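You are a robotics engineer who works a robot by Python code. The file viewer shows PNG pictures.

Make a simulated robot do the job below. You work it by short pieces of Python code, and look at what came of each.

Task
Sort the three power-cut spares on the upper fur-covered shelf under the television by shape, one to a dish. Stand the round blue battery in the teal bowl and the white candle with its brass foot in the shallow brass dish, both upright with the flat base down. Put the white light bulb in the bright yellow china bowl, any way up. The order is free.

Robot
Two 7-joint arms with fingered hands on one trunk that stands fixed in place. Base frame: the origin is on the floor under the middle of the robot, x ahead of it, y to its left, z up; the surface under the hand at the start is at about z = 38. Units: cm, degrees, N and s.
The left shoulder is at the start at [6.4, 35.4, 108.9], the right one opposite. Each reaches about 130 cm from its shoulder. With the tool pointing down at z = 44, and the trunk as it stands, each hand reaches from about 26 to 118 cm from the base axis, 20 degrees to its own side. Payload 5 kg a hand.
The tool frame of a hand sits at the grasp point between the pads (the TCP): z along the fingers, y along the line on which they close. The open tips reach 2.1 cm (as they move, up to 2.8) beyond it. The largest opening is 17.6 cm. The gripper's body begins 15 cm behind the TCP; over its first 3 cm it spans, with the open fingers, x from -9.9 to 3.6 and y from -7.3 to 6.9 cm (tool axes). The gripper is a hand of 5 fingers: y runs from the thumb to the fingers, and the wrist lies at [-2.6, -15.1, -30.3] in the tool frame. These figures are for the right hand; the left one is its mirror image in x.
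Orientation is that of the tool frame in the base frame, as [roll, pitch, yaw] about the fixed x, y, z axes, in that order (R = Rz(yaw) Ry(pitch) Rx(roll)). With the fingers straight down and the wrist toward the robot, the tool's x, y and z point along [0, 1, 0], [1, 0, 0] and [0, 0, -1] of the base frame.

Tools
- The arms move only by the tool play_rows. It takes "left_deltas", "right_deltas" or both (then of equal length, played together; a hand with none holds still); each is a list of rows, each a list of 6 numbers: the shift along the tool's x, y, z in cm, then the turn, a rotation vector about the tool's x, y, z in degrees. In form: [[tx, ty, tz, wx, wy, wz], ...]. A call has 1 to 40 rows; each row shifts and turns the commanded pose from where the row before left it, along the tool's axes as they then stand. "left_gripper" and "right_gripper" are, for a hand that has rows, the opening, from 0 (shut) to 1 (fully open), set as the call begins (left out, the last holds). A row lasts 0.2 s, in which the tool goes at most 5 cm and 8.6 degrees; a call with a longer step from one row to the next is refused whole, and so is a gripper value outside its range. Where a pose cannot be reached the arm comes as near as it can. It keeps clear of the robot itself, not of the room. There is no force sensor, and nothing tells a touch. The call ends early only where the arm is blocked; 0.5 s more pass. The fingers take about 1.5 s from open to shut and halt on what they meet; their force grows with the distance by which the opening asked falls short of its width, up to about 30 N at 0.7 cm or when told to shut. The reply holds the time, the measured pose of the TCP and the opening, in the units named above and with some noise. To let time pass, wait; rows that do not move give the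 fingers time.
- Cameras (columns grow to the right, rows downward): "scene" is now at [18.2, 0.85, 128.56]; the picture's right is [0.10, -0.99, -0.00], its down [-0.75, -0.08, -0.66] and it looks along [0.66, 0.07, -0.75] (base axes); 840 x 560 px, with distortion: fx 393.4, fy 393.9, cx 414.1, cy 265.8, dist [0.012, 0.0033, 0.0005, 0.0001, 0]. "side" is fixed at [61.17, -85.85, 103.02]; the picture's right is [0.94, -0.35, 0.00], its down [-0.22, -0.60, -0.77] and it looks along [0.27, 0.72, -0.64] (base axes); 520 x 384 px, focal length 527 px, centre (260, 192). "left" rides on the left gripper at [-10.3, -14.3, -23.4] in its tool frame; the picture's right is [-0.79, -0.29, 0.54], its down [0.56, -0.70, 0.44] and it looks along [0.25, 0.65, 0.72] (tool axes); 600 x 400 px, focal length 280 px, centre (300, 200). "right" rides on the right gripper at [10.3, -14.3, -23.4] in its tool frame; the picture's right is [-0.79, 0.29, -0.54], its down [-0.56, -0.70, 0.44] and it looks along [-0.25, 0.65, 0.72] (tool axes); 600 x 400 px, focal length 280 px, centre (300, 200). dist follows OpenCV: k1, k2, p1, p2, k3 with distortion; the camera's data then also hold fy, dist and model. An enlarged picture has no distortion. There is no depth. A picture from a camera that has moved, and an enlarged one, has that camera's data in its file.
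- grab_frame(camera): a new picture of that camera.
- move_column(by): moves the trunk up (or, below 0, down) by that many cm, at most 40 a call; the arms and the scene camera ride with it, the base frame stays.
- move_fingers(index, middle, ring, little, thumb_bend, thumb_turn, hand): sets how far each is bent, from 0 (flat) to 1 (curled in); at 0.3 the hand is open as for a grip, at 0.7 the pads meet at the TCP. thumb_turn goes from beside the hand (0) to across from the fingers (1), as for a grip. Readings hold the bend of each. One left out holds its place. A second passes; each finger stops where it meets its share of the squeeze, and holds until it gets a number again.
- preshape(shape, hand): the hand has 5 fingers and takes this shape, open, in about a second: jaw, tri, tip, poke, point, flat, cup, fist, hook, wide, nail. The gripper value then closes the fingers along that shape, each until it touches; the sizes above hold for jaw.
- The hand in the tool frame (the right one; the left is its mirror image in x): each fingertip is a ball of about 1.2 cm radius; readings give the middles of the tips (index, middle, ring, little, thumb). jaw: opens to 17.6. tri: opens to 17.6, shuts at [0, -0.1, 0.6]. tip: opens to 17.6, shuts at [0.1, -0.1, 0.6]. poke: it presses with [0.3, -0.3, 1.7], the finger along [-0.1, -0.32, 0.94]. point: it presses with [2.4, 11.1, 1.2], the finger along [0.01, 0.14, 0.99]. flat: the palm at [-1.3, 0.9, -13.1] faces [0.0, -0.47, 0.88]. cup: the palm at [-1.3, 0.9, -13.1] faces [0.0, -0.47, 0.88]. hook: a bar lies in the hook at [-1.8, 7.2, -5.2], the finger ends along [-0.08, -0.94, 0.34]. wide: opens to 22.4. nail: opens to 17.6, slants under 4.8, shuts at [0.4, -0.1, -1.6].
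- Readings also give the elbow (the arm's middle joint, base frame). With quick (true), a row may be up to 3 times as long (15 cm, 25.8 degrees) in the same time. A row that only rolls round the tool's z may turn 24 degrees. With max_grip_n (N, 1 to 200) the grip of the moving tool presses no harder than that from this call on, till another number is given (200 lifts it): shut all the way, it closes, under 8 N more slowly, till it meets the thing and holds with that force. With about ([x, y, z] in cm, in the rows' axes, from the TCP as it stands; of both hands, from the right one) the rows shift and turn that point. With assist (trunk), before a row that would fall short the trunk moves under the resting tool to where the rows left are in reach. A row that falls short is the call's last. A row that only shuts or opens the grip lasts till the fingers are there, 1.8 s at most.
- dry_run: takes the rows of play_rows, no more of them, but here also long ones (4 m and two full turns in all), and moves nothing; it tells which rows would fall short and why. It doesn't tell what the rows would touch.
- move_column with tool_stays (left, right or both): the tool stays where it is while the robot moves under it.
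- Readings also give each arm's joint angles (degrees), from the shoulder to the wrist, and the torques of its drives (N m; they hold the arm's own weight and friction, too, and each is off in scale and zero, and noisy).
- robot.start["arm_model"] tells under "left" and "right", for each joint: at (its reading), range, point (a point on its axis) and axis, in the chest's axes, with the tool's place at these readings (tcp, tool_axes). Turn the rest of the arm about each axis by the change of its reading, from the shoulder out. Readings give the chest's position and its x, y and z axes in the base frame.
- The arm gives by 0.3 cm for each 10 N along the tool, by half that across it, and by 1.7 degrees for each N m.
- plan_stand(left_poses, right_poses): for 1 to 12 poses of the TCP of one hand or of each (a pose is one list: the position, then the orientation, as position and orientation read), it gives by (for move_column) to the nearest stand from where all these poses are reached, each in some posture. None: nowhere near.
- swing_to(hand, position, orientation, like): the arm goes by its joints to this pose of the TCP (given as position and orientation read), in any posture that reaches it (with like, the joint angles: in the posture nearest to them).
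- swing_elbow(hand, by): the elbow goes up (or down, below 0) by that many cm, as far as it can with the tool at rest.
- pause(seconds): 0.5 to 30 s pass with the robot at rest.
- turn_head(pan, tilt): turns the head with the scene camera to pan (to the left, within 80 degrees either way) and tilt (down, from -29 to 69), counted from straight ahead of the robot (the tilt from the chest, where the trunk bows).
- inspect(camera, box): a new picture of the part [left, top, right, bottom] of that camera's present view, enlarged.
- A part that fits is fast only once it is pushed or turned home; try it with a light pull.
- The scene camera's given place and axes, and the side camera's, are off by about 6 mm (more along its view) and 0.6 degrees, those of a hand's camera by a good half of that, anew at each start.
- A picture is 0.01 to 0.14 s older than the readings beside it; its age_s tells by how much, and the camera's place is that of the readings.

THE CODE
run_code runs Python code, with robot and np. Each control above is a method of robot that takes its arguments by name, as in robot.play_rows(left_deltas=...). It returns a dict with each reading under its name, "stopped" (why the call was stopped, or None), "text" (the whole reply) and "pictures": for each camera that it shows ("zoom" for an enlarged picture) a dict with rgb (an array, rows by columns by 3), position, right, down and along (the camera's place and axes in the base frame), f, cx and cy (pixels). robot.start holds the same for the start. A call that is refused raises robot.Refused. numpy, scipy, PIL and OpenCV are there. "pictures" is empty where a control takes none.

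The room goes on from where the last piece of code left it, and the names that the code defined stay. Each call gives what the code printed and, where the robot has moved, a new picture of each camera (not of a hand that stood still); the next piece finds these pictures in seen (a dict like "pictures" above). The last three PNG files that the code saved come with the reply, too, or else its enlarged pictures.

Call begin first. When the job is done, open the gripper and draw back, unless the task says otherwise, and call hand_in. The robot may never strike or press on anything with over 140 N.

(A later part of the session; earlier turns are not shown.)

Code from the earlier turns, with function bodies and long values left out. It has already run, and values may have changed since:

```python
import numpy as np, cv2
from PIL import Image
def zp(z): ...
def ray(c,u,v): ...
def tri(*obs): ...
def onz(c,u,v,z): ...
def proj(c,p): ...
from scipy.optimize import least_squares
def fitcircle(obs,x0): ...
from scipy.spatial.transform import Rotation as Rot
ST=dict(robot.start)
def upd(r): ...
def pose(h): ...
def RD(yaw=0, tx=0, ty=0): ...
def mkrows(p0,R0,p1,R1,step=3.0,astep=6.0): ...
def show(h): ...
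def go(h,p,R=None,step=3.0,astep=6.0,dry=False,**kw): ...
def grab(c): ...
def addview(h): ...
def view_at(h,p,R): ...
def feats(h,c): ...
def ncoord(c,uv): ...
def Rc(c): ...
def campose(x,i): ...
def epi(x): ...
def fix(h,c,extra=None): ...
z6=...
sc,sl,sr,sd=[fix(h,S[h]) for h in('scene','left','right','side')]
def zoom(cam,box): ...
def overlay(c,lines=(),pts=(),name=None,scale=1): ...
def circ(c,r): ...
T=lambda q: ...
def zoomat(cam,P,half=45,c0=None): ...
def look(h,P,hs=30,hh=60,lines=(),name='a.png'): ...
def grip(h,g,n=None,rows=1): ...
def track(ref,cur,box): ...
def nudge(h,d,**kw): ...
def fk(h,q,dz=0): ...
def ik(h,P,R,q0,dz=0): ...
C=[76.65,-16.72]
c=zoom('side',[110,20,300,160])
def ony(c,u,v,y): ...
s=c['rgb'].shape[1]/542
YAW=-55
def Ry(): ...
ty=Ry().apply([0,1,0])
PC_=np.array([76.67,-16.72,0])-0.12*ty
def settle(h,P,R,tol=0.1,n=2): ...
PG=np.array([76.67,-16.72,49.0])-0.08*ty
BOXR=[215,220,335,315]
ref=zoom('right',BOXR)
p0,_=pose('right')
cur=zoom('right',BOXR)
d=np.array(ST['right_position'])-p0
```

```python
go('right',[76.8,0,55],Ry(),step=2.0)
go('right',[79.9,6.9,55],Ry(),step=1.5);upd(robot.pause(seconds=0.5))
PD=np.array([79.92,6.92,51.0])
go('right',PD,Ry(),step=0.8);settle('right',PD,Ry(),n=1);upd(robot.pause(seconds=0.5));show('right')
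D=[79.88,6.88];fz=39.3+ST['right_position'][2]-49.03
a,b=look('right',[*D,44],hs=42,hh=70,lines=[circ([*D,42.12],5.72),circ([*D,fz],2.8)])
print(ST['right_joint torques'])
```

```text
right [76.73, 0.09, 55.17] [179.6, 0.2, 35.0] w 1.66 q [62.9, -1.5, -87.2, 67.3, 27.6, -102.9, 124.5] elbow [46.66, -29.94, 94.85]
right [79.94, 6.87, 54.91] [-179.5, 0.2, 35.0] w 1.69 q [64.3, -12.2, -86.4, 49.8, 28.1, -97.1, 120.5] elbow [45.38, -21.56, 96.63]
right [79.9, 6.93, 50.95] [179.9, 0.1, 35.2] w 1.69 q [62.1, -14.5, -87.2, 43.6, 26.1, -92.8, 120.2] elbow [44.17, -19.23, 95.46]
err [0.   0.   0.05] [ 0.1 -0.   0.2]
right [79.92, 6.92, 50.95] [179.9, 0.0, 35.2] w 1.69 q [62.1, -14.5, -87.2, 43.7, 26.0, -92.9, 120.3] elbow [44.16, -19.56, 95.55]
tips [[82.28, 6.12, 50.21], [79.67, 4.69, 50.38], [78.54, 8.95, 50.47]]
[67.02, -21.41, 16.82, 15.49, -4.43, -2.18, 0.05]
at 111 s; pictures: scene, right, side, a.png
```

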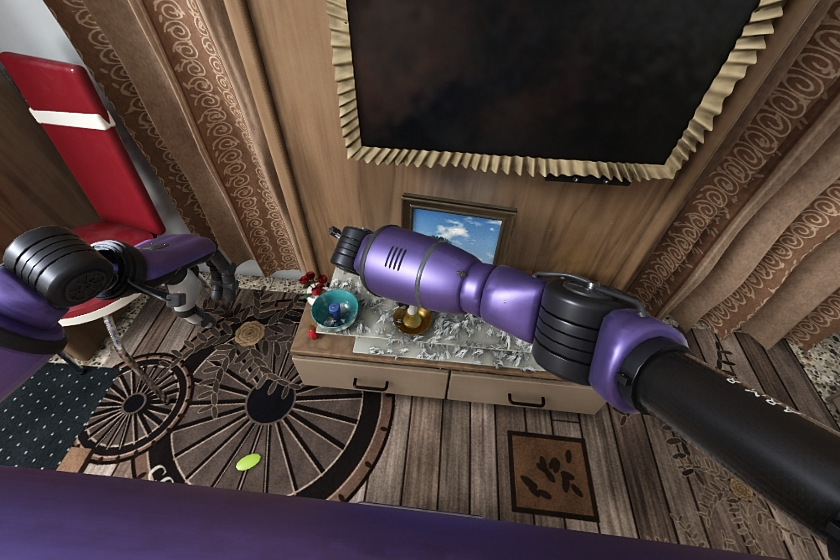

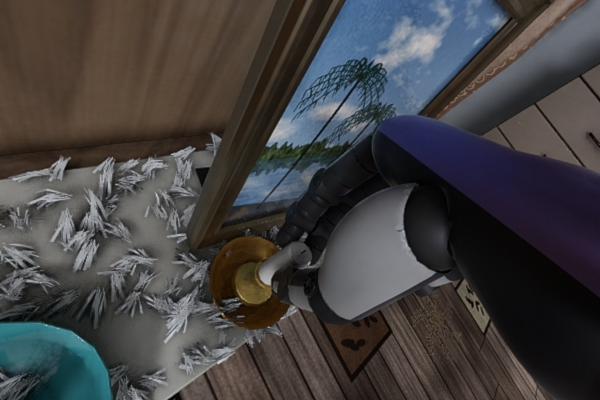

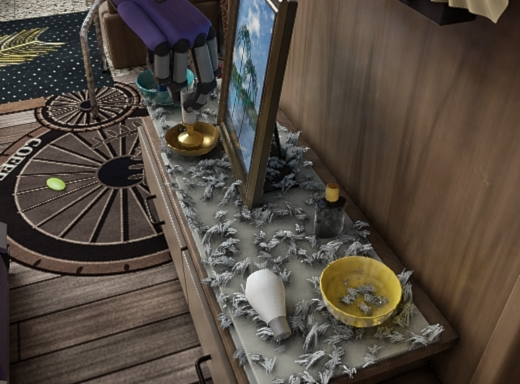

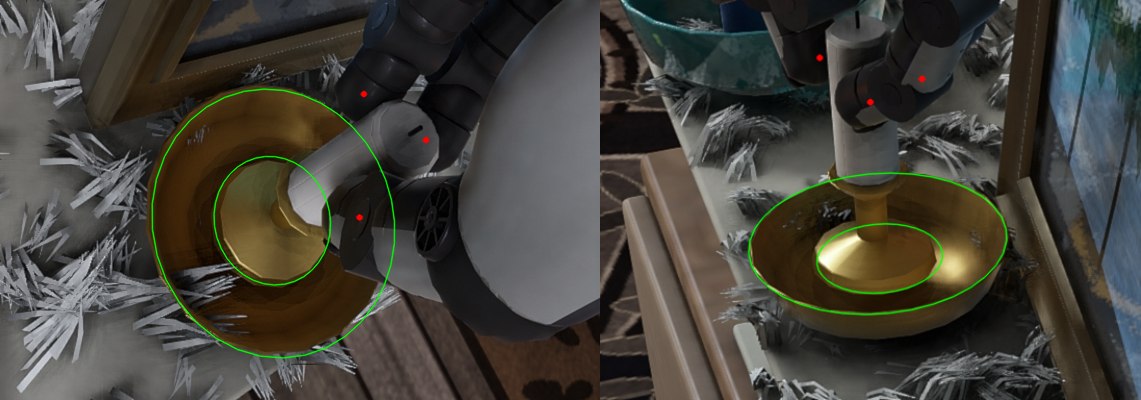

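```python
nudge('right',[0.15,0.18,-0.4]);nudge('right',[0,0,-0.4])
ref=zoom('right',BOXR);t0=np.mean([upd(robot.pause(seconds=0.5))['right_joint torques'] for i in range(2)],0);print(ST['right_position'],t0)
for i in range(8):
    nudge('right',[0,0,-0.18])
    cur=zoom('right',BOXR);t=track(ref,cur,(375,105,450,175));tq=np.array(ST['right_joint torques'])-t0
    print(ST['right_position'],ST['right_orientation'],t,tq.round(2))
    if np.hypot(t[0],t[1])>=3.5 or abs(tq[4])>0.6: break
Image.fromarray(np.hstack([ref['rgb'],cur['rgb']])).save('b.png')
fz=39.3+ST['right_position'][2]-49.03
a,b=look('right',[*D,44],hs=42,hh=70,lines=[circ([*D,42.12],5.72),circ([*D,fz],2.8)])
```

```text
[80.09, 7.13, 50.26] [ 65.5   -20.16   15.51   14.98   -4.335  -2.1     0.285]
[80.08, 7.23, 50.12] [179.9, 0.0, 35.2] (0, 0, 1.0) [-1.23 -0.4  -0.7  -0.18 -0.22 -0.15  0.01]
[80.03, 7.13, 49.9] [179.9, 0.0, 35.2] (0, 0, 1.0) [ 0.91 -1.84 -0.45 -0.22 -0.5  -0.02  0.  ]
[80.1, 7.08, 49.71] [179.9, 0.1, 35.2] (0, 0, 0.99) [ 0.88 -1.    0.13 -0.81  0.05  0.04 -0.03]
[79.95, 7.1, 49.53] [179.9, 0.1, 35.2] (0, 0, 0.99) [ 0.14 -2.37 -0.5  -0.89 -0.12 -0.01  0.03]
[80.1, 7.13, 49.38] [179.9, 0.1, 35.2] (1, 0, 0.99) [-2.06 -1.38  1.08 -0.38 -0.04  0.11 -0.1 ]
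[79.99, 7.22, 49.27] [179.8, 0.0, 35.2] (2, 3, 0.97) [-2.65 -1.68 -0.95 -0.77  0.21  0.31 -0.15]
tips [[82.35, 6.42, 48.54], [79.74, 4.99, 48.71], [78.61, 9.25, 48.78]]
at 116 s; pictures: scene, right, side, b.png, a.png
```

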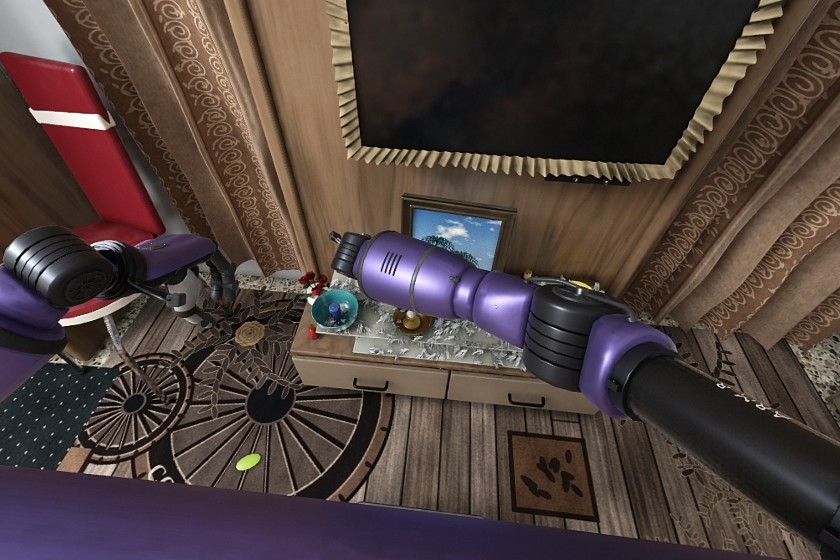

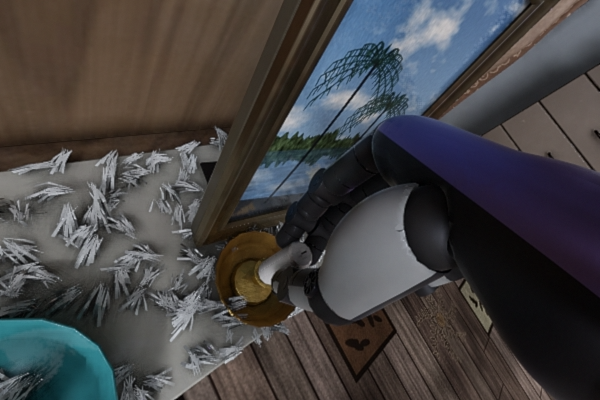

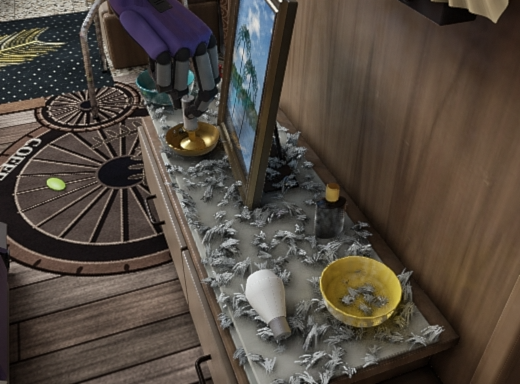

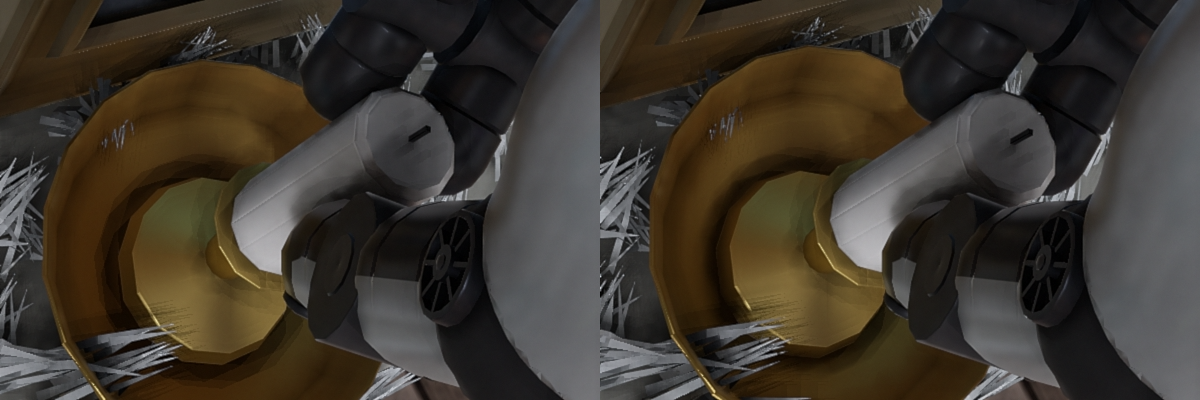

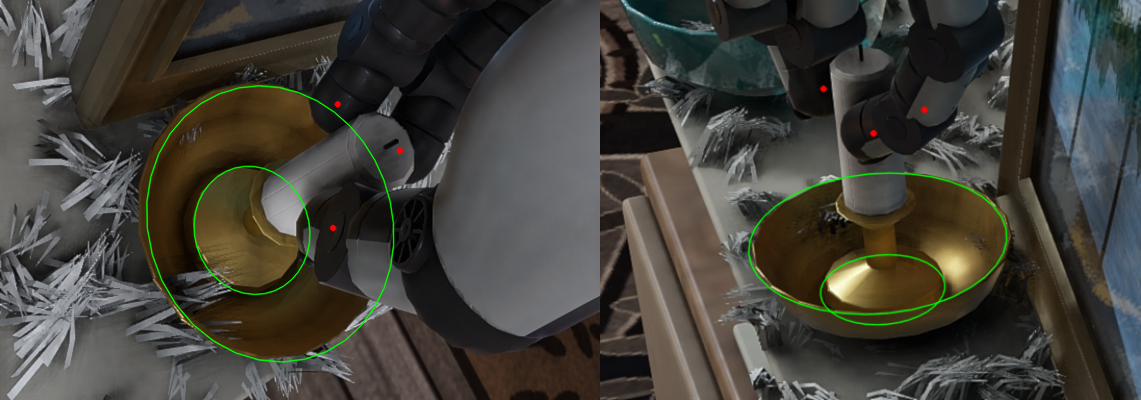

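```python
grip('right',0.0,3,3)
grip('right',0.16,None,4)
grip('right',0.24,None,4)
a,b=look('right',[*D,45],hs=46,hh=70,lines=[circ([*D,42.12],5.72)])
```

```text
right w 1.64 [[1.45, 2.15, 0.74], [-1.54, 1.68, 0.77], [-4.46, -0.99, -10.9], [-6.41, -1.19, -11.94], [0.04, -2.46, 0.48]] [0.66, 0.68, 1.0, 1.0, 0.65, 1.0]
right w 2.67 [[1.6, 2.56, 0.77], [-1.5, 2.71, 0.65], [-4.47, -1.22, -9.76], [-6.31, -1.45, -10.78], [-0.04, -2.89, 0.58]] [0.63, 0.63, 0.95, 0.96, 0.64, 1.0]
right w 4.03 [[1.52, 3.32, 0.72], [-1.45, 3.35, 0.7], [-4.47, -1.22, -9.76], [-6.31, -1.45, -10.78], [-0.01, -3.51, 0.58]] [0.6, 0.6, 0.95, 0.96, 0.61, 1.0]
tips [[83.13, 5.4, 48.61], [80.72, 3.67, 48.63], [77.94, 10.1, 48.73]]
at 121 s; pictures: scene, right, side, a.png
```

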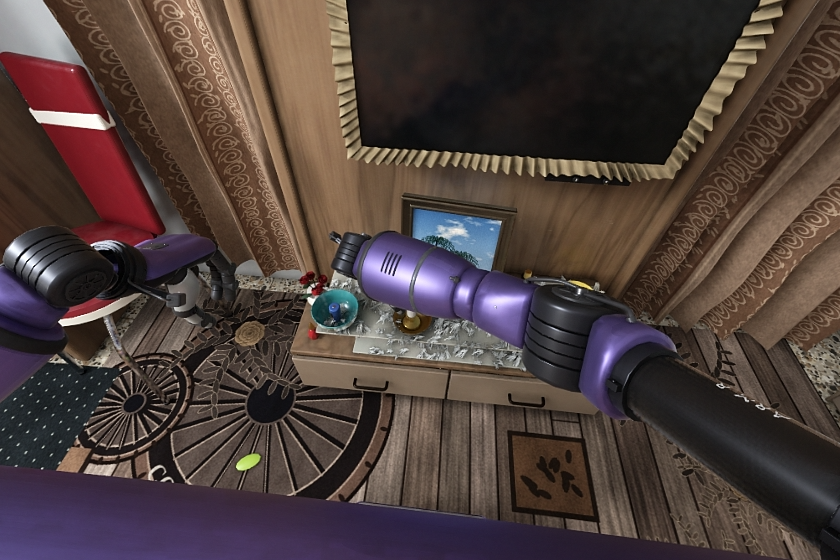

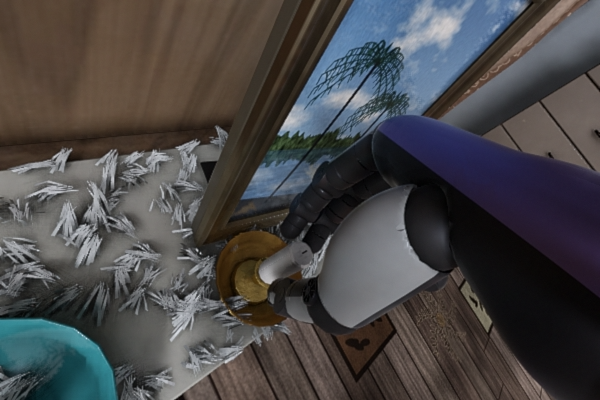

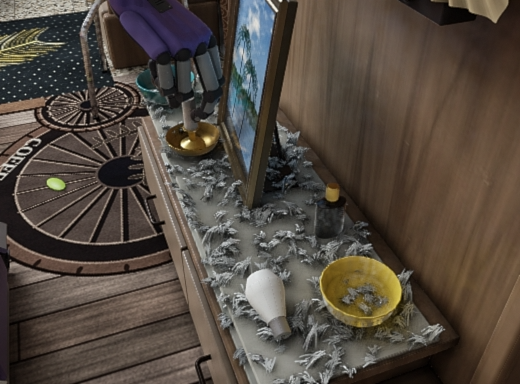

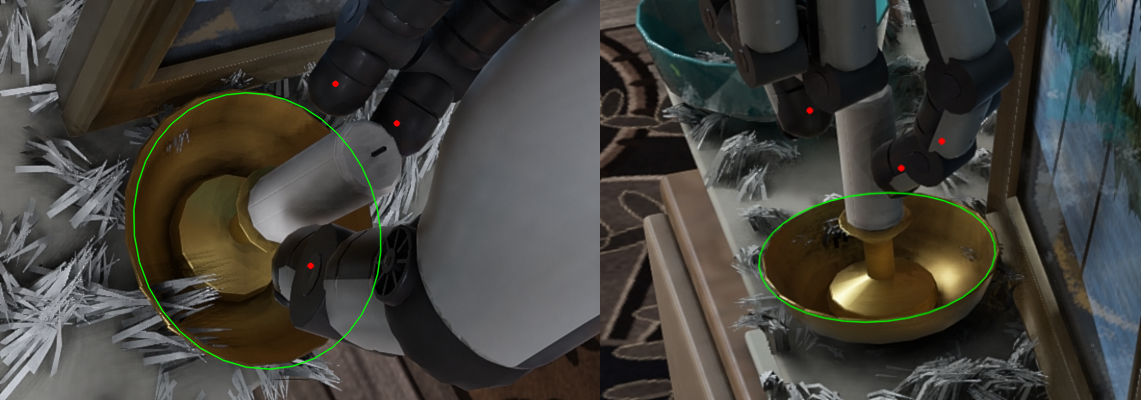

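```python
p,R=pose('right')
go('right',[p[0],p[1],53],Ry(),step=1.0)
go('right',[p[0]-0.3,p[1],57.5],Ry(),step=1.5)
go('right',[74,-10,58],Ry())
go('right',[74,-45,55],RD(-20));upd(robot.pause(seconds=0.6))
u1=zoomat('right',[79.6,-40,41.5],50);y1=zoomat('right',[92.7,-43,42],45)
go('right',[78,-54,54],RD(0));upd(robot.pause(seconds=0.6))
u2=zoomat('right',[79.6,-40,41.5],55);y2=zoomat('right',[92.7,-43,42],50)
Image.fromarray(np.vstack([np.hstack([u1['rgb'],y1['rgb']]),np.hstack([u2['rgb'],y2['rgb']])])).save('a.png')
u3=zoomat('scene',[82,-42,41.5],32)
Image.fromarray(u3['rgb']).save('b.png')
```

```text
right [80.01, 7.21, 52.98] [179.9, 0.0, 35.2] w 4.03 q [63.4, -13.7, -87.4, 46.2, 27.3, -94.7, 120.6] elbow [44.93, -20.16, 96.56]
right [79.7, 7.14, 57.37] [-179.9, -0.1, 34.6] w 4.03 q [65.1, -11.6, -85.2, 52.8, 27.7, -100.1, 120.9] elbow [46.05, -21.88, 96.83]
right [73.9, -10.07, 58.15] [-179.9, -0.7, 34.9] w 4.03 q [62.9, 12.3, -86.4, 86.1, 28.7, -107.1, 126.5] elbow [46.55, -42.3, 95.05]
right [73.98, -44.97, 54.96] [-179.5, 0.6, 70.0] w 4.03 q [65.1, 55.4, -94.2, 104.5, 23.8, -63.2, 92.6] elbow [31.09, -74.21, 105.2]
right [78.0, -54.07, 54.17] [-179.8, -0.4, 90.1] w 4.03 q [68.9, 61.6, -98.3, 93.2, 34.6, -34.7, 64.9] elbow [28.66, -77.68, 108.98]
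at 131 s; pictures: scene, right, side, a.png, b.png
```

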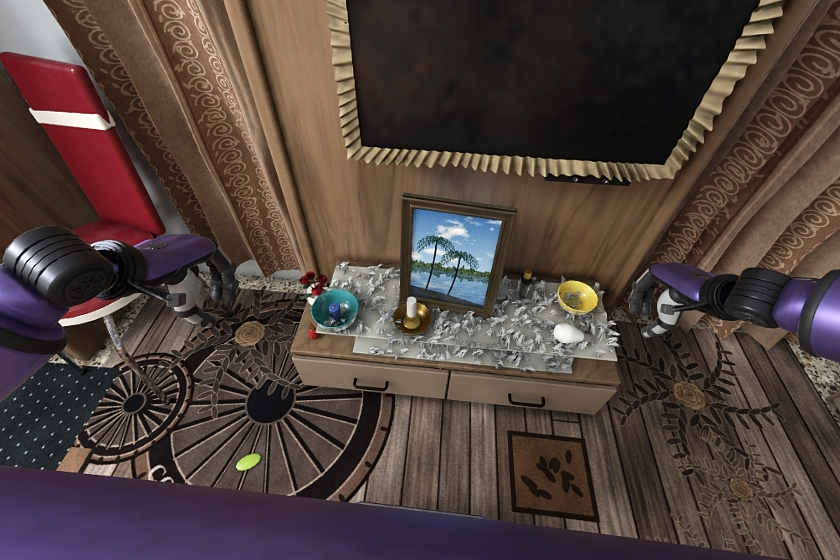

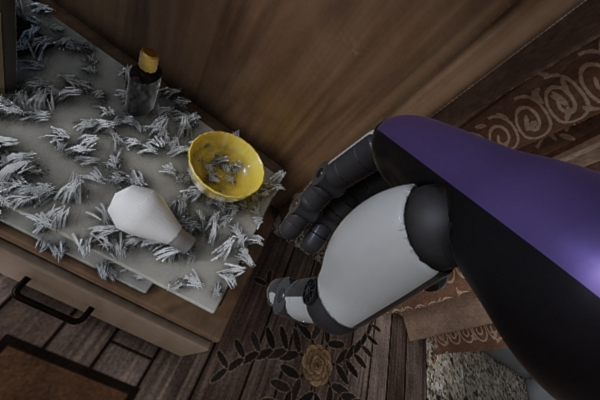

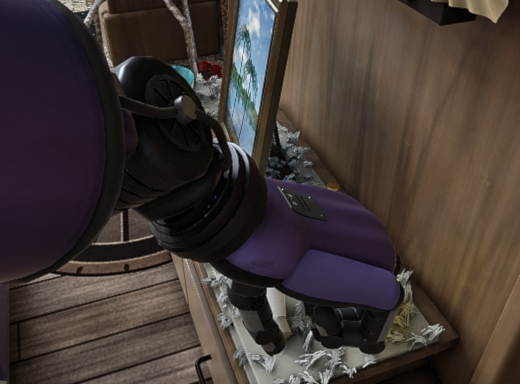

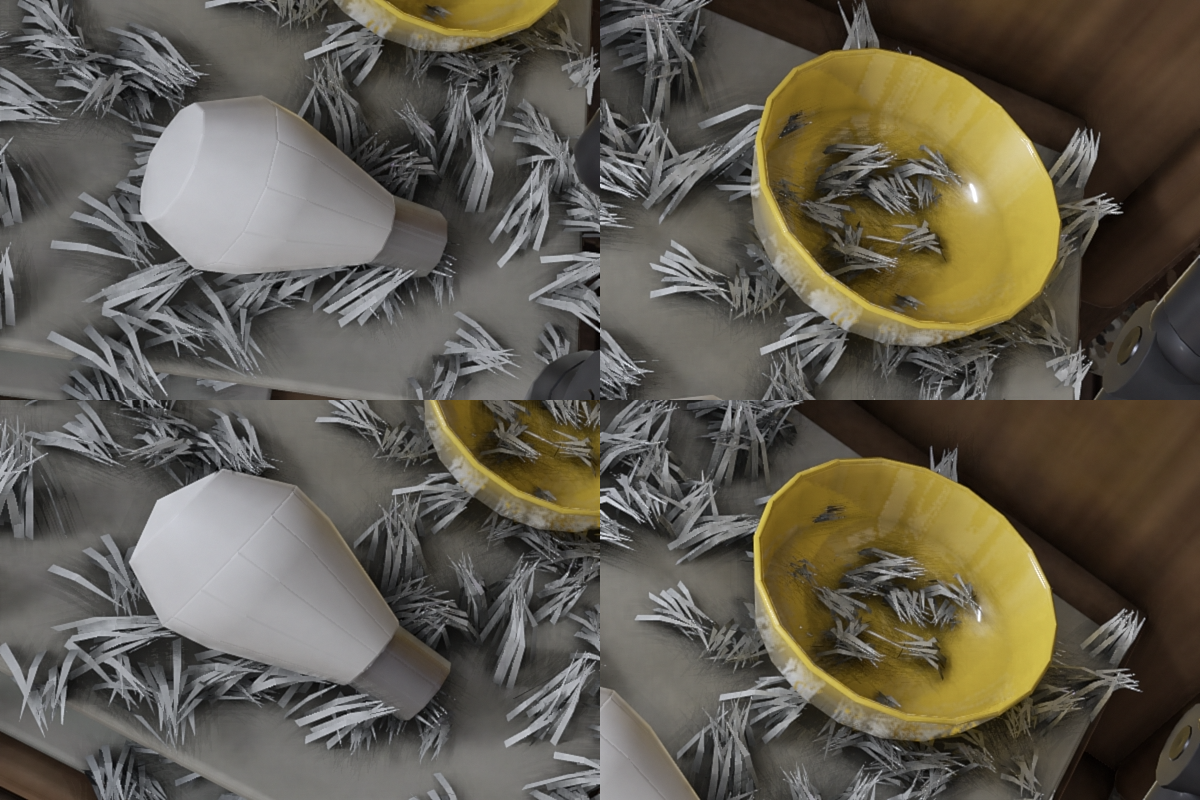

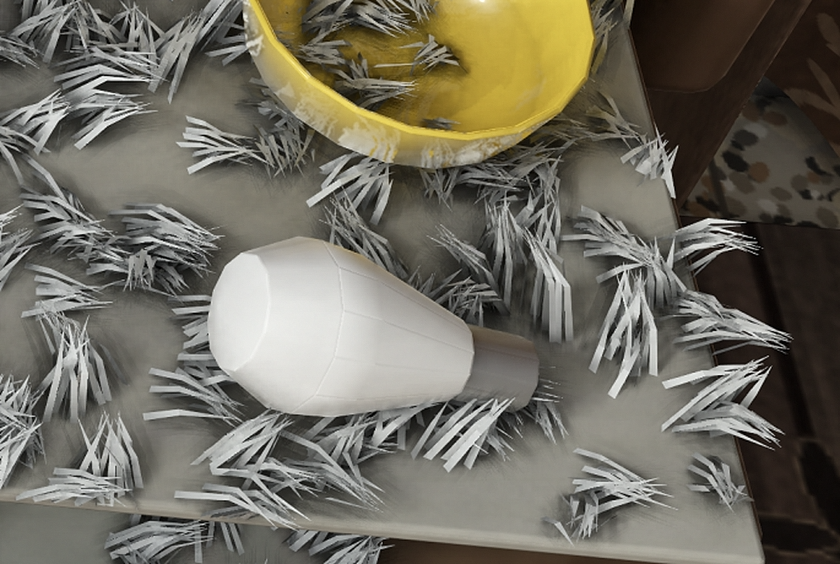

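```python
sil=[(u1,[(140,205),(148,160),(185,108),(225,99),(262,96),(320,135),(393,195),(365,264),(300,271),(230,274),(195,268),(165,240)],[(441,212),(447,235),(425,276),(415,203)]),
(u2,[(130,163),(145,128),(160,100),(223,70),(260,76),(293,87),(330,120),(399,226),(350,285),(280,269),(205,247),(162,222)],[(450,263),(430,293),(405,320),(425,245),(378,303)]),
(u3,[(208,325),(220,275),(245,252),(300,237),(340,250),(400,282),(472,325),(460,398),(400,406),(320,416),(275,410),(225,372)],[(530,340),(539,370),(520,410),(500,332)]),
(z6,[(131,270),(137,245),(165,231),(190,240),(203,265),(210,320),(176,336),(150,310),(135,288)],[(221,352),(205,365),(189,362),(215,335)])]
def axis(x): return np.array([np.sin(x[3])*np.cos(x[4]),-np.cos(x[3])*np.cos(x[4]),-np.sin(x[4])])
def ring(G,a,s,r,n=24):
    e1=np.cross(a,[0,0,1]);e1/=np.linalg.norm(e1);e2=np.cross(a,e1)
    return [G+a*s+r*(np.cos(t)*e1+np.sin(t)*e2) for t in np.linspace(0,2*np.pi,n+1)]
def parts(x):
    G=x[:3];a=axis(x)
    return [ring(G,a,x[5],x[6]),ring(G,a,x[7],x[8]),ring(G,a,0,x[9]),ring(G,a,x[10],x[11])],[ring(G,a,x[10],x[13]),ring(G,a,x[12],x[13])]
def res(x):
    A,Bs=parts(x);r=[]
    for c,pa,pb in sil:
        for rings,pts in((A,pa),(Bs,pb)):
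            q=np.array([proj(c,p) for rr in rings for p in rr]);from scipy.spatial import ConvexHull
            eq=ConvexHull(q).equations
            r+=[np.max(eq[:,:2]@np.array(p)+eq[:,2]) for p in pts]
    return np.r_[r,(x-x0)*0.3]
x0=np.array([80,-38.5,42,-0.1,0.15,-3.5,1.5,-1.7,2.8,2.9,5,1.5,7.3,1.3])
s=least_squares(res,x0);xb=s.x;print(xb.round(2),np.abs(s.fun).mean(),axis(xb).round(3))
A,Bs=parts(xb)
print('yellow',fitcircle([(y1,[(157,140),(170,95),(230,51),(305,58),(400,105),(460,210),(440,280),(380,328),(300,323),(205,262)]),(y2,[(155,150),(172,92),(235,60),(305,62),(400,113),(455,215),(440,285),(380,322),(310,322),(210,265)]),(z6,[(279,255),(300,217),(355,203),(410,225),(436,270),(415,310),(365,324),(305,302)])],[90,-38,44,7]))
ims=[overlay(u1,A+Bs),overlay(u2,A+Bs)]
Image.fromarray(np.hstack(ims)).save('a.png')
print('cabinet back edge',[onz(y1,u,v,38.9) for u,v in[(200,0),(300,42),(470,112)]],[onz(sd,u,v,38.9) for u,v in[(290,120),(370,220),(458,335)]])
```

```text
[ 7.950e+01 -3.883e+01  4.184e+01 -1.000e-02  2.000e-01 -3.850e+00
  1.660e+00 -1.960e+00  2.930e+00  2.750e+00  4.850e+00  1.060e+00
  6.340e+00  1.270e+00] 1.3100690310557421 [-0.005 -0.979 -0.202]
yellow (array([ 92.68, -43.02,  43.49,   5.95]), array([-0.05, -0.03,  0.01, -0.26,  0.04,  0.07, -0.24,  0.04,  0.07,
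        0.05, -0.05,  0.07, -0.08, -0.08, -0.07, -0.06,  0.11,  0.13,
        0.14, -0.04, -0.1 , -0.01,  0.24,  0.19,  0.11, -0.03, -0.05,
       -0.13]))
cabinet back edge [array([103.45, -38.51,  38.9 ]), array([103.49, -43.02,  38.9 ]), array([103.65, -51.58,  38.9 ])] [array([103.98,  10.32,  38.9 ]), array([104.34, -26.53,  38.9 ]), array([104.05, -52.81,  38.9 ])]
at 131 s; pictures: a.png
```

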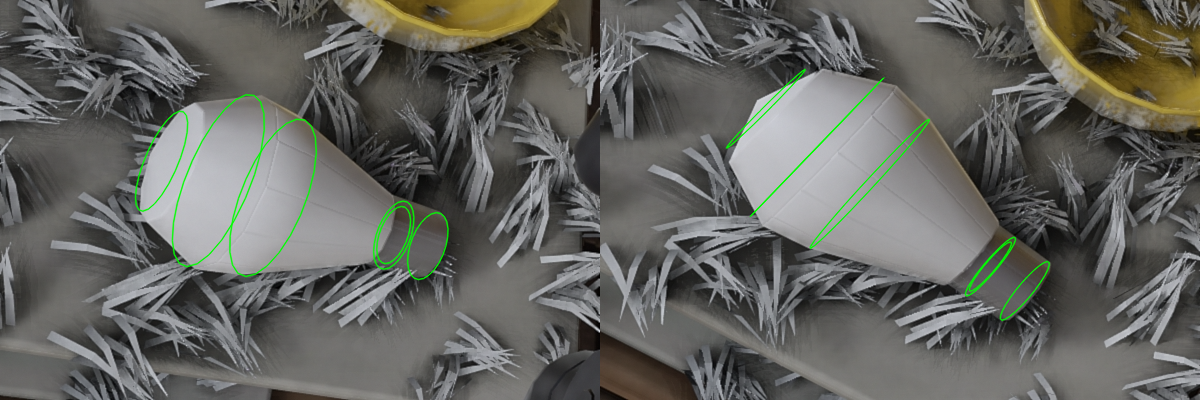

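```python
r=upd(robot.preshape(shape='tip',hand='right'))
grip('right',0.25,8,8)
def RT(t,yaw=0): return Rot.from_euler('z',yaw,degrees=True)*Rot.from_euler('x',-t,degrees=True)*RD(0)   # t>0: hand leans toward +y
print(RT(-12).apply([0,0,1]))
go('right',[79.5,-44.5,50],RT(-12),step=2);upd(robot.pause(seconds=0.6));show('right');print(ST['right_fingertips'])
a,b=look('right',[79.5,-43.5,45],hs=85,hh=70,lines=[circ([92.68,-43.02,43.49],5.95)]+Bs)
```

```text
right w 4.58 [[0.02, 3.41, 0.72], [-1.53, -0.65, -8.2], [-4.47, -1.22, -9.76], [-6.31, -1.45, -10.78], [0.01, -3.56, 0.49]] [0.6, 0.93, 0.95, 0.96, 0.6, 1.0]
[ 1.24900090e-16  2.07911691e-01 -9.78147601e-01]
right [79.59, -44.34, 49.98] [179.9, -11.5, 90.0] w 4.58 q [64.5, 55.4, -96.6, 87.7, 35.6, -26.0, 70.6] elbow [30.86, -74.13, 104.68]
right [79.59, -44.38, 49.95] [179.9, -11.5, 90.0] w 4.58 q [64.4, 55.5, -96.5, 87.7, 35.4, -25.9, 70.8] elbow [30.95, -74.69, 104.68]
[[0.02, 3.41, 0.72], [-1.53, -0.65, -8.2], [-4.47, -1.22, -9.76], [-6.31, -1.45, -10.78], [0.01, -3.56, 0.49]]
tips [[83.0, -44.22, 49.25], [78.93, -47.51, 57.68], [76.03, -44.27, 49.47]]
at 138 s; pictures: scene, right, side, a.png
```

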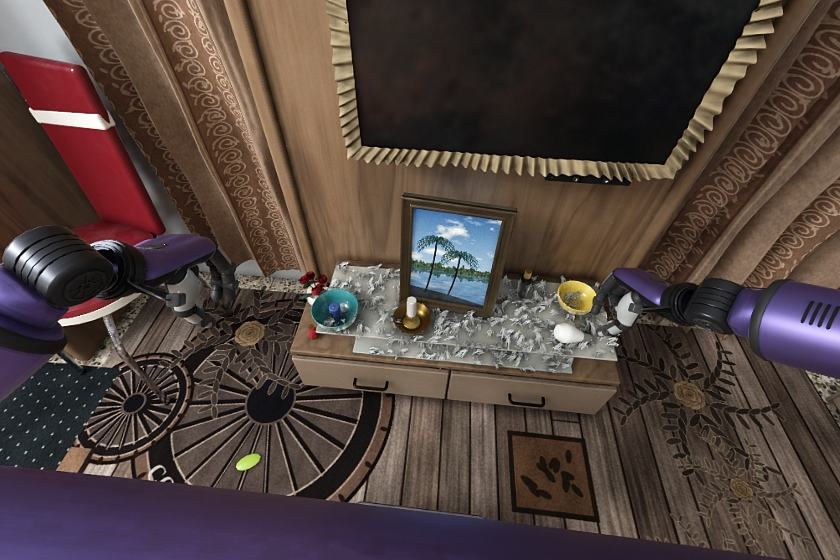

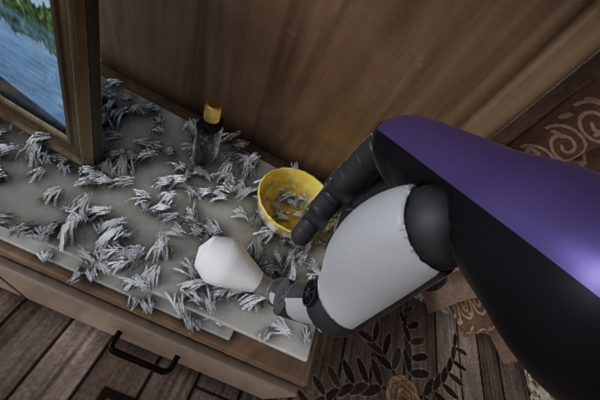

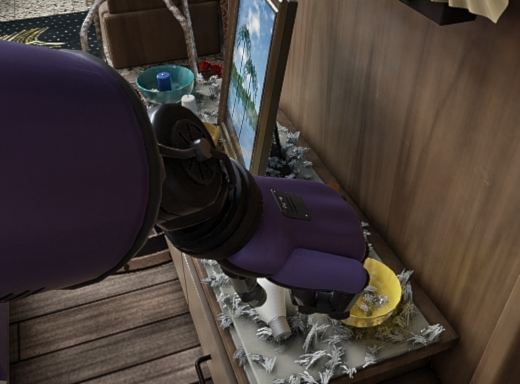

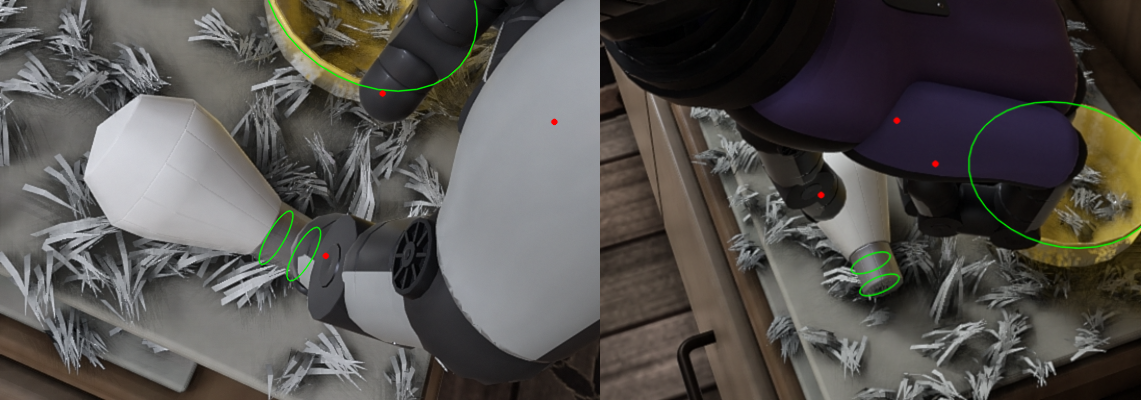

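```python
go('right',[79.58,-43.75,44.2],RT(-12),step=1.2);settle('right',[79.58,-43.75,44.2],RT(-12),n=1);show('right')
a,b=look('right',[80.5,-43.5,42.5],hs=60,hh=60,lines=[circ([92.68,-43.02,43.49],5.95)]+Bs)
c=zoomat('scene',[82,-44,43],26)
p,R=pose('right');overlay(c,[circ([92.68,-43.02,43.49],5.95)]+Bs,[p+R.apply(ST['right_fingertips'][i]) for i in (0,4)],'b.png');
```

```text
right [79.62, -43.86, 44.24] [179.8, -12.3, 90.2] w 4.58 q [59.0, 51.7, -94.0, 81.1, 32.5, -22.0, 71.4] elbow [31.5, -72.38, 100.93]
err [-0.03  0.09 -0.02] [ 0.06 -0.3   0.2 ]
right [79.56, -43.52, 44.26] [179.9, -12.3, 90.2] w 4.58 q [58.9, 51.5, -94.0, 81.1, 32.4, -22.1, 71.4] elbow [31.41, -72.43, 101.07]
tips [[82.97, -43.34, 43.57], [78.91, -46.76, 51.94], [76.0, -43.42, 43.78]]
at 142 s; pictures: scene, right, side, a.png, b.png
```

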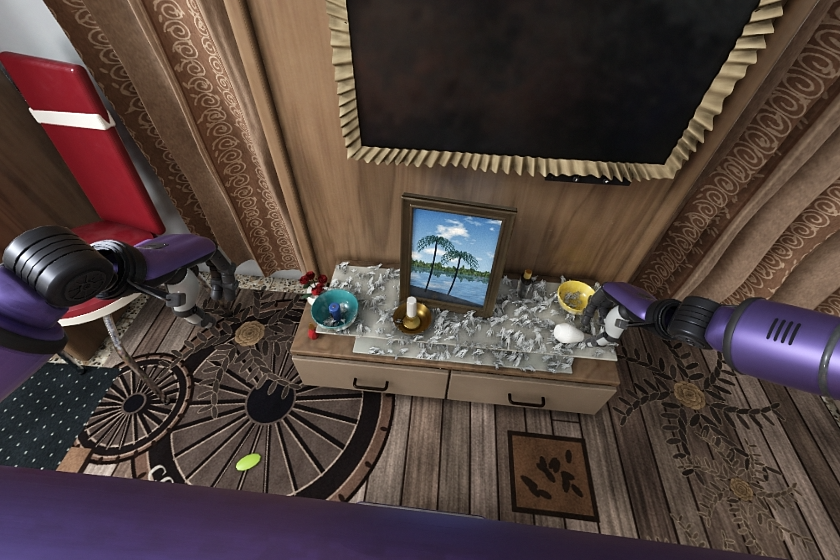

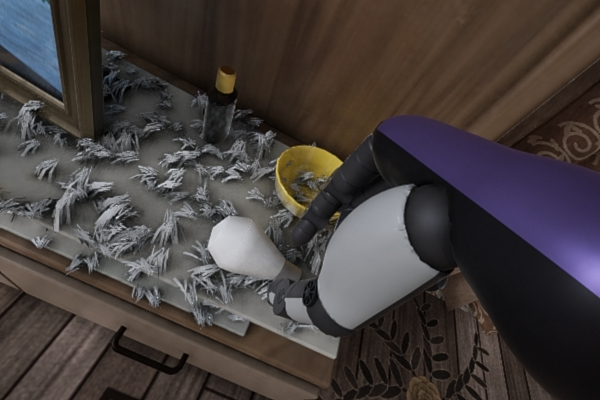

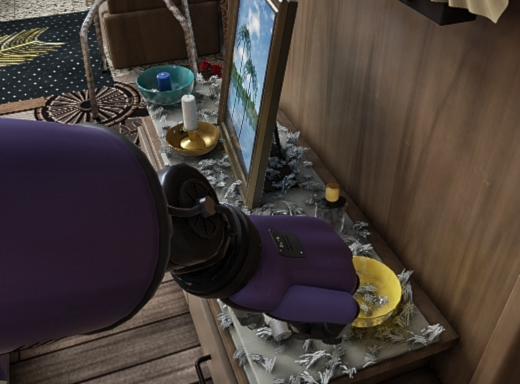

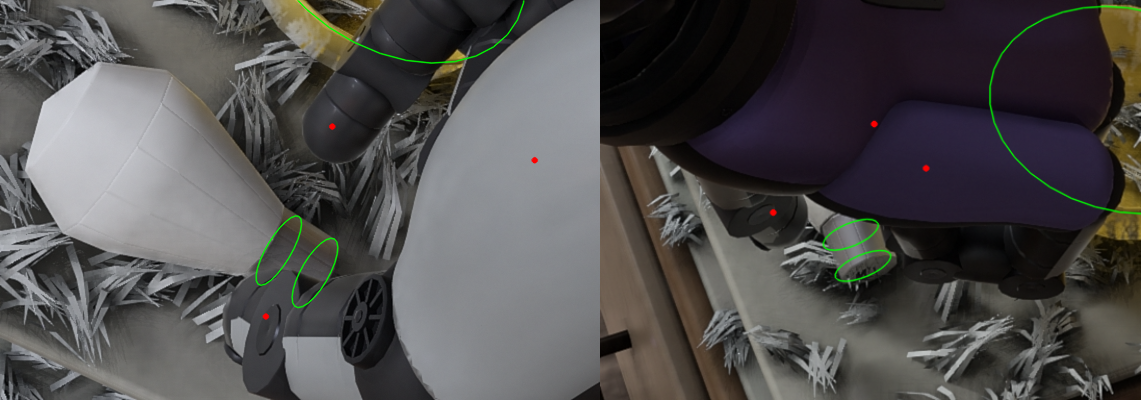

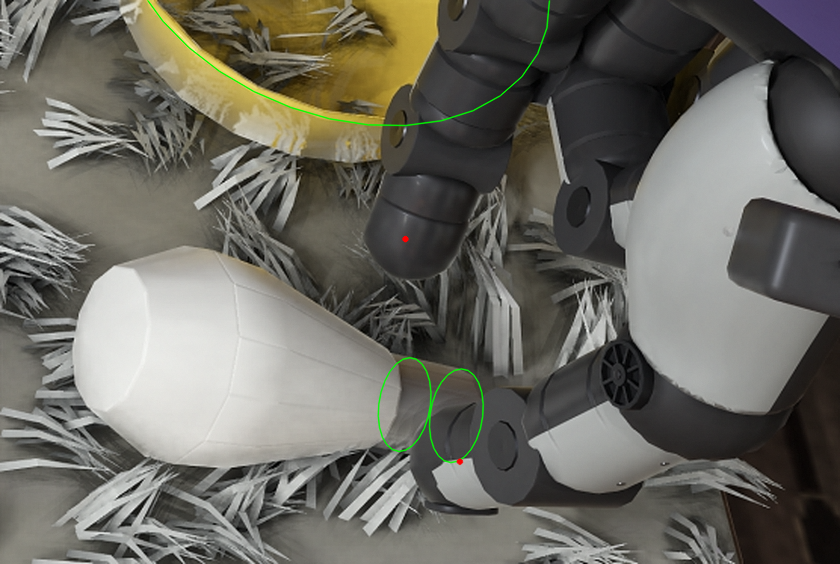

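```python
grip('right',0.215,5,4)
PB=np.array([79.56,-43.75,41.65])
go('right',PB,RT(-12),step=0.6);upd(robot.pause(seconds=0.6));show('right');print(ST['right_joint torques'])
a,b=look('right',[80.5,-42.5,42],hs=60,hh=60,lines=[circ([92.68,-43.02,43.49],5.95)]+Bs,name='b.png')
grip('right',0.0,5,1);upd(robot.pause(seconds=1.0));show('right');print(ST['right_fingertips'])
a,b=look('right',[80.5,-42.5,42],hs=60,hh=60,lines=[circ([92.68,-43.02,43.49],5.95)]+Bs)
```

```text
right w 3.61 [[0.05, 3.13, 0.71], [-1.51, -0.71, -8.4], [-4.36, -1.16, -9.91], [-6.34, -1.42, -10.85], [0.05, -3.17, 0.48]] [0.6, 0.94, 0.95, 0.97, 0.62, 1.0]
right [79.61, -43.79, 41.61] [180.0, -11.9, 89.8] w 3.71 q [57.5, 49.6, -94.3, 77.8, 30.1, -20.7, 73.5] elbow [32.21, -71.37, 99.56]
right [79.61, -43.8, 41.64] [179.9, -11.8, 89.8] w 3.71 q [57.4, 49.6, -94.1, 77.9, 29.7, -20.8, 73.7] elbow [32.21, -71.37, 99.56]
[56.95, 17.26, 30.68, 9.72, -1.6, 3.15, 0.15]
tips [[82.74, -43.62, 40.96], [78.9, -47.02, 49.43], [76.31, -43.7, 41.11]]
right w 1.96 [[0.29, 1.98, 0.66], [-1.53, -0.59, -9.04], [-4.33, -1.22, -10.28], [-6.28, -1.38, -11.44], [-0.01, -2.6, 0.51]] [0.65, 0.96, 0.97, 0.99, 0.65, 1.0]
right [79.62, -43.81, 41.64] [179.9, -11.8, 89.8] w 1.8 q [57.4, 49.6, -94.1, 77.9, 29.7, -20.8, 73.7] elbow [32.05, -71.06, 99.51]
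[[0.29, 1.98, 0.66], [-1.51, -0.37, -10.02], [-4.28, -0.73, -11.23], [-6.29, -1.13, -12.09], [-0.01, -2.6, 0.51]]
tips [[81.6, -43.4, 41.06], [79.22, -47.34, 51.14], [77.02, -43.71, 41.13]]
at 148 s; pictures: scene, right, side, b.png, a.png
```

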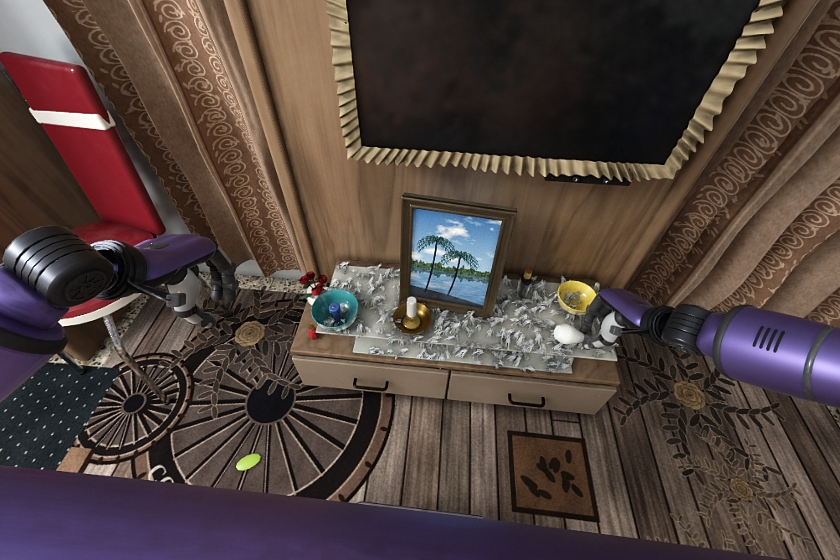

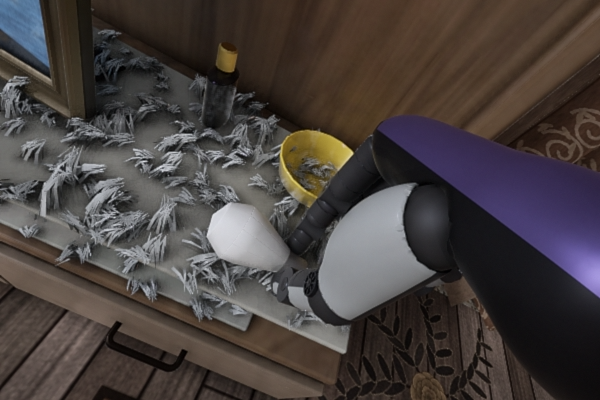

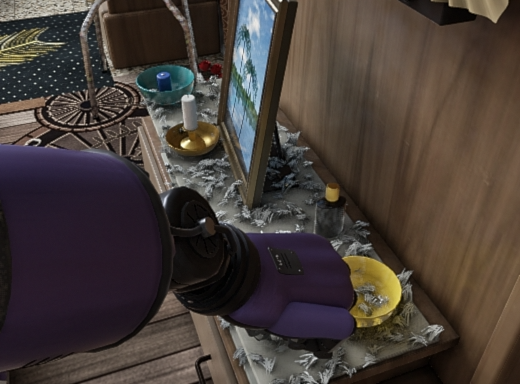

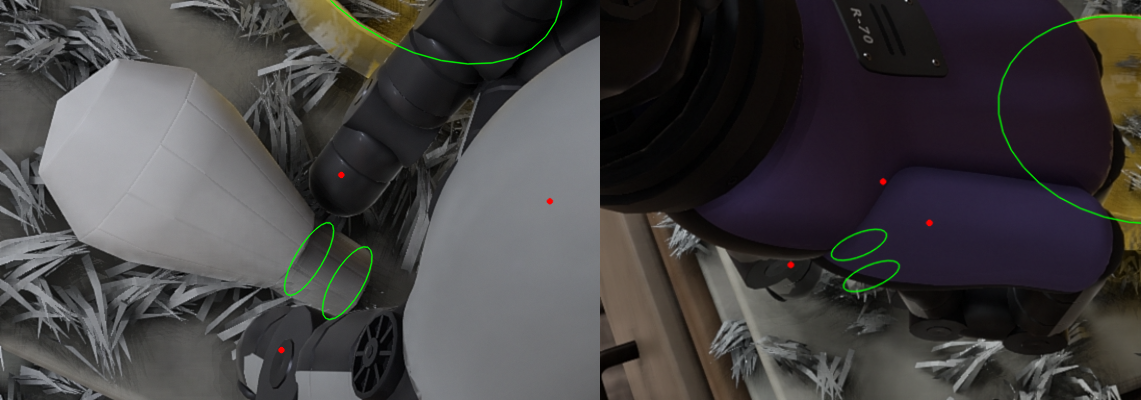

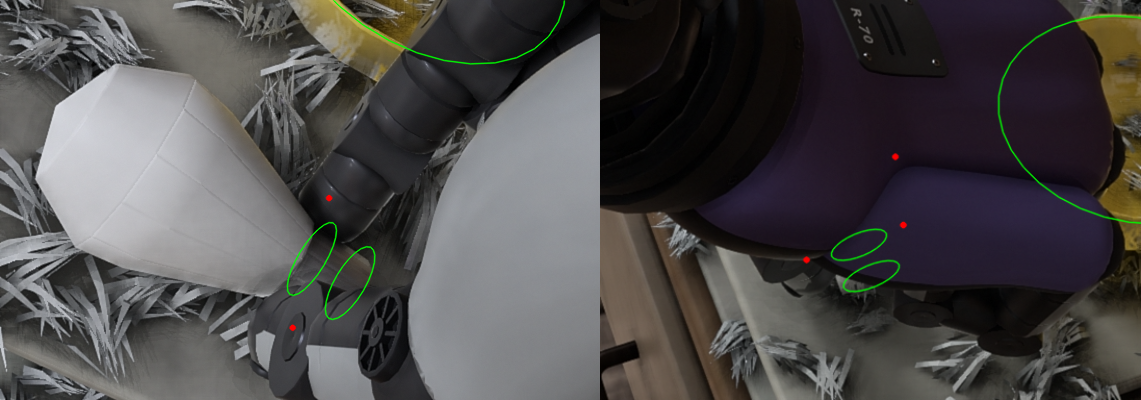

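```python
grip('right',0.0,10,4)
BOXB=[190,180,340,320]
ref=zoom('right',BOXB)
p0,_=pose('right')
go('right',p0+[0,0,1.5],RT(-12),step=0.3);upd(robot.pause(seconds=1.0))
cur=zoom('right',BOXB)
print(ST['right_fingertips'])
Image.fromarray(np.hstack([ref['rgb'],cur['rgb']])).save('b.png')
c=zoomat('scene',[80,-41,43],24);overlay(c,[],[],'a.png');
```

```text
right w 1.74 [[0.24, 1.99, 0.78], [-1.5, -0.49, -10.21], [-4.45, -0.85, -11.37], [-6.49, -1.01, -12.28], [0.01, -2.46, 0.5]] [0.65, 1.0, 1.0, 1.0, 0.65, 1.0]
right [79.6, -43.93, 43.23] [-180.0, -11.9, 90.0] w 1.74 q [58.9, 50.7, -95.0, 79.6, 31.8, -21.4, 72.5] elbow [31.93, -71.81, 100.53]
[[0.24, 1.99, 0.78], [-1.5, -0.49, -10.21], [-4.45, -0.85, -11.37], [-6.49, -1.01, -12.28], [0.01, -2.46, 0.5]]
at 151 s; pictures: scene, right, side, b.png, a.png
```

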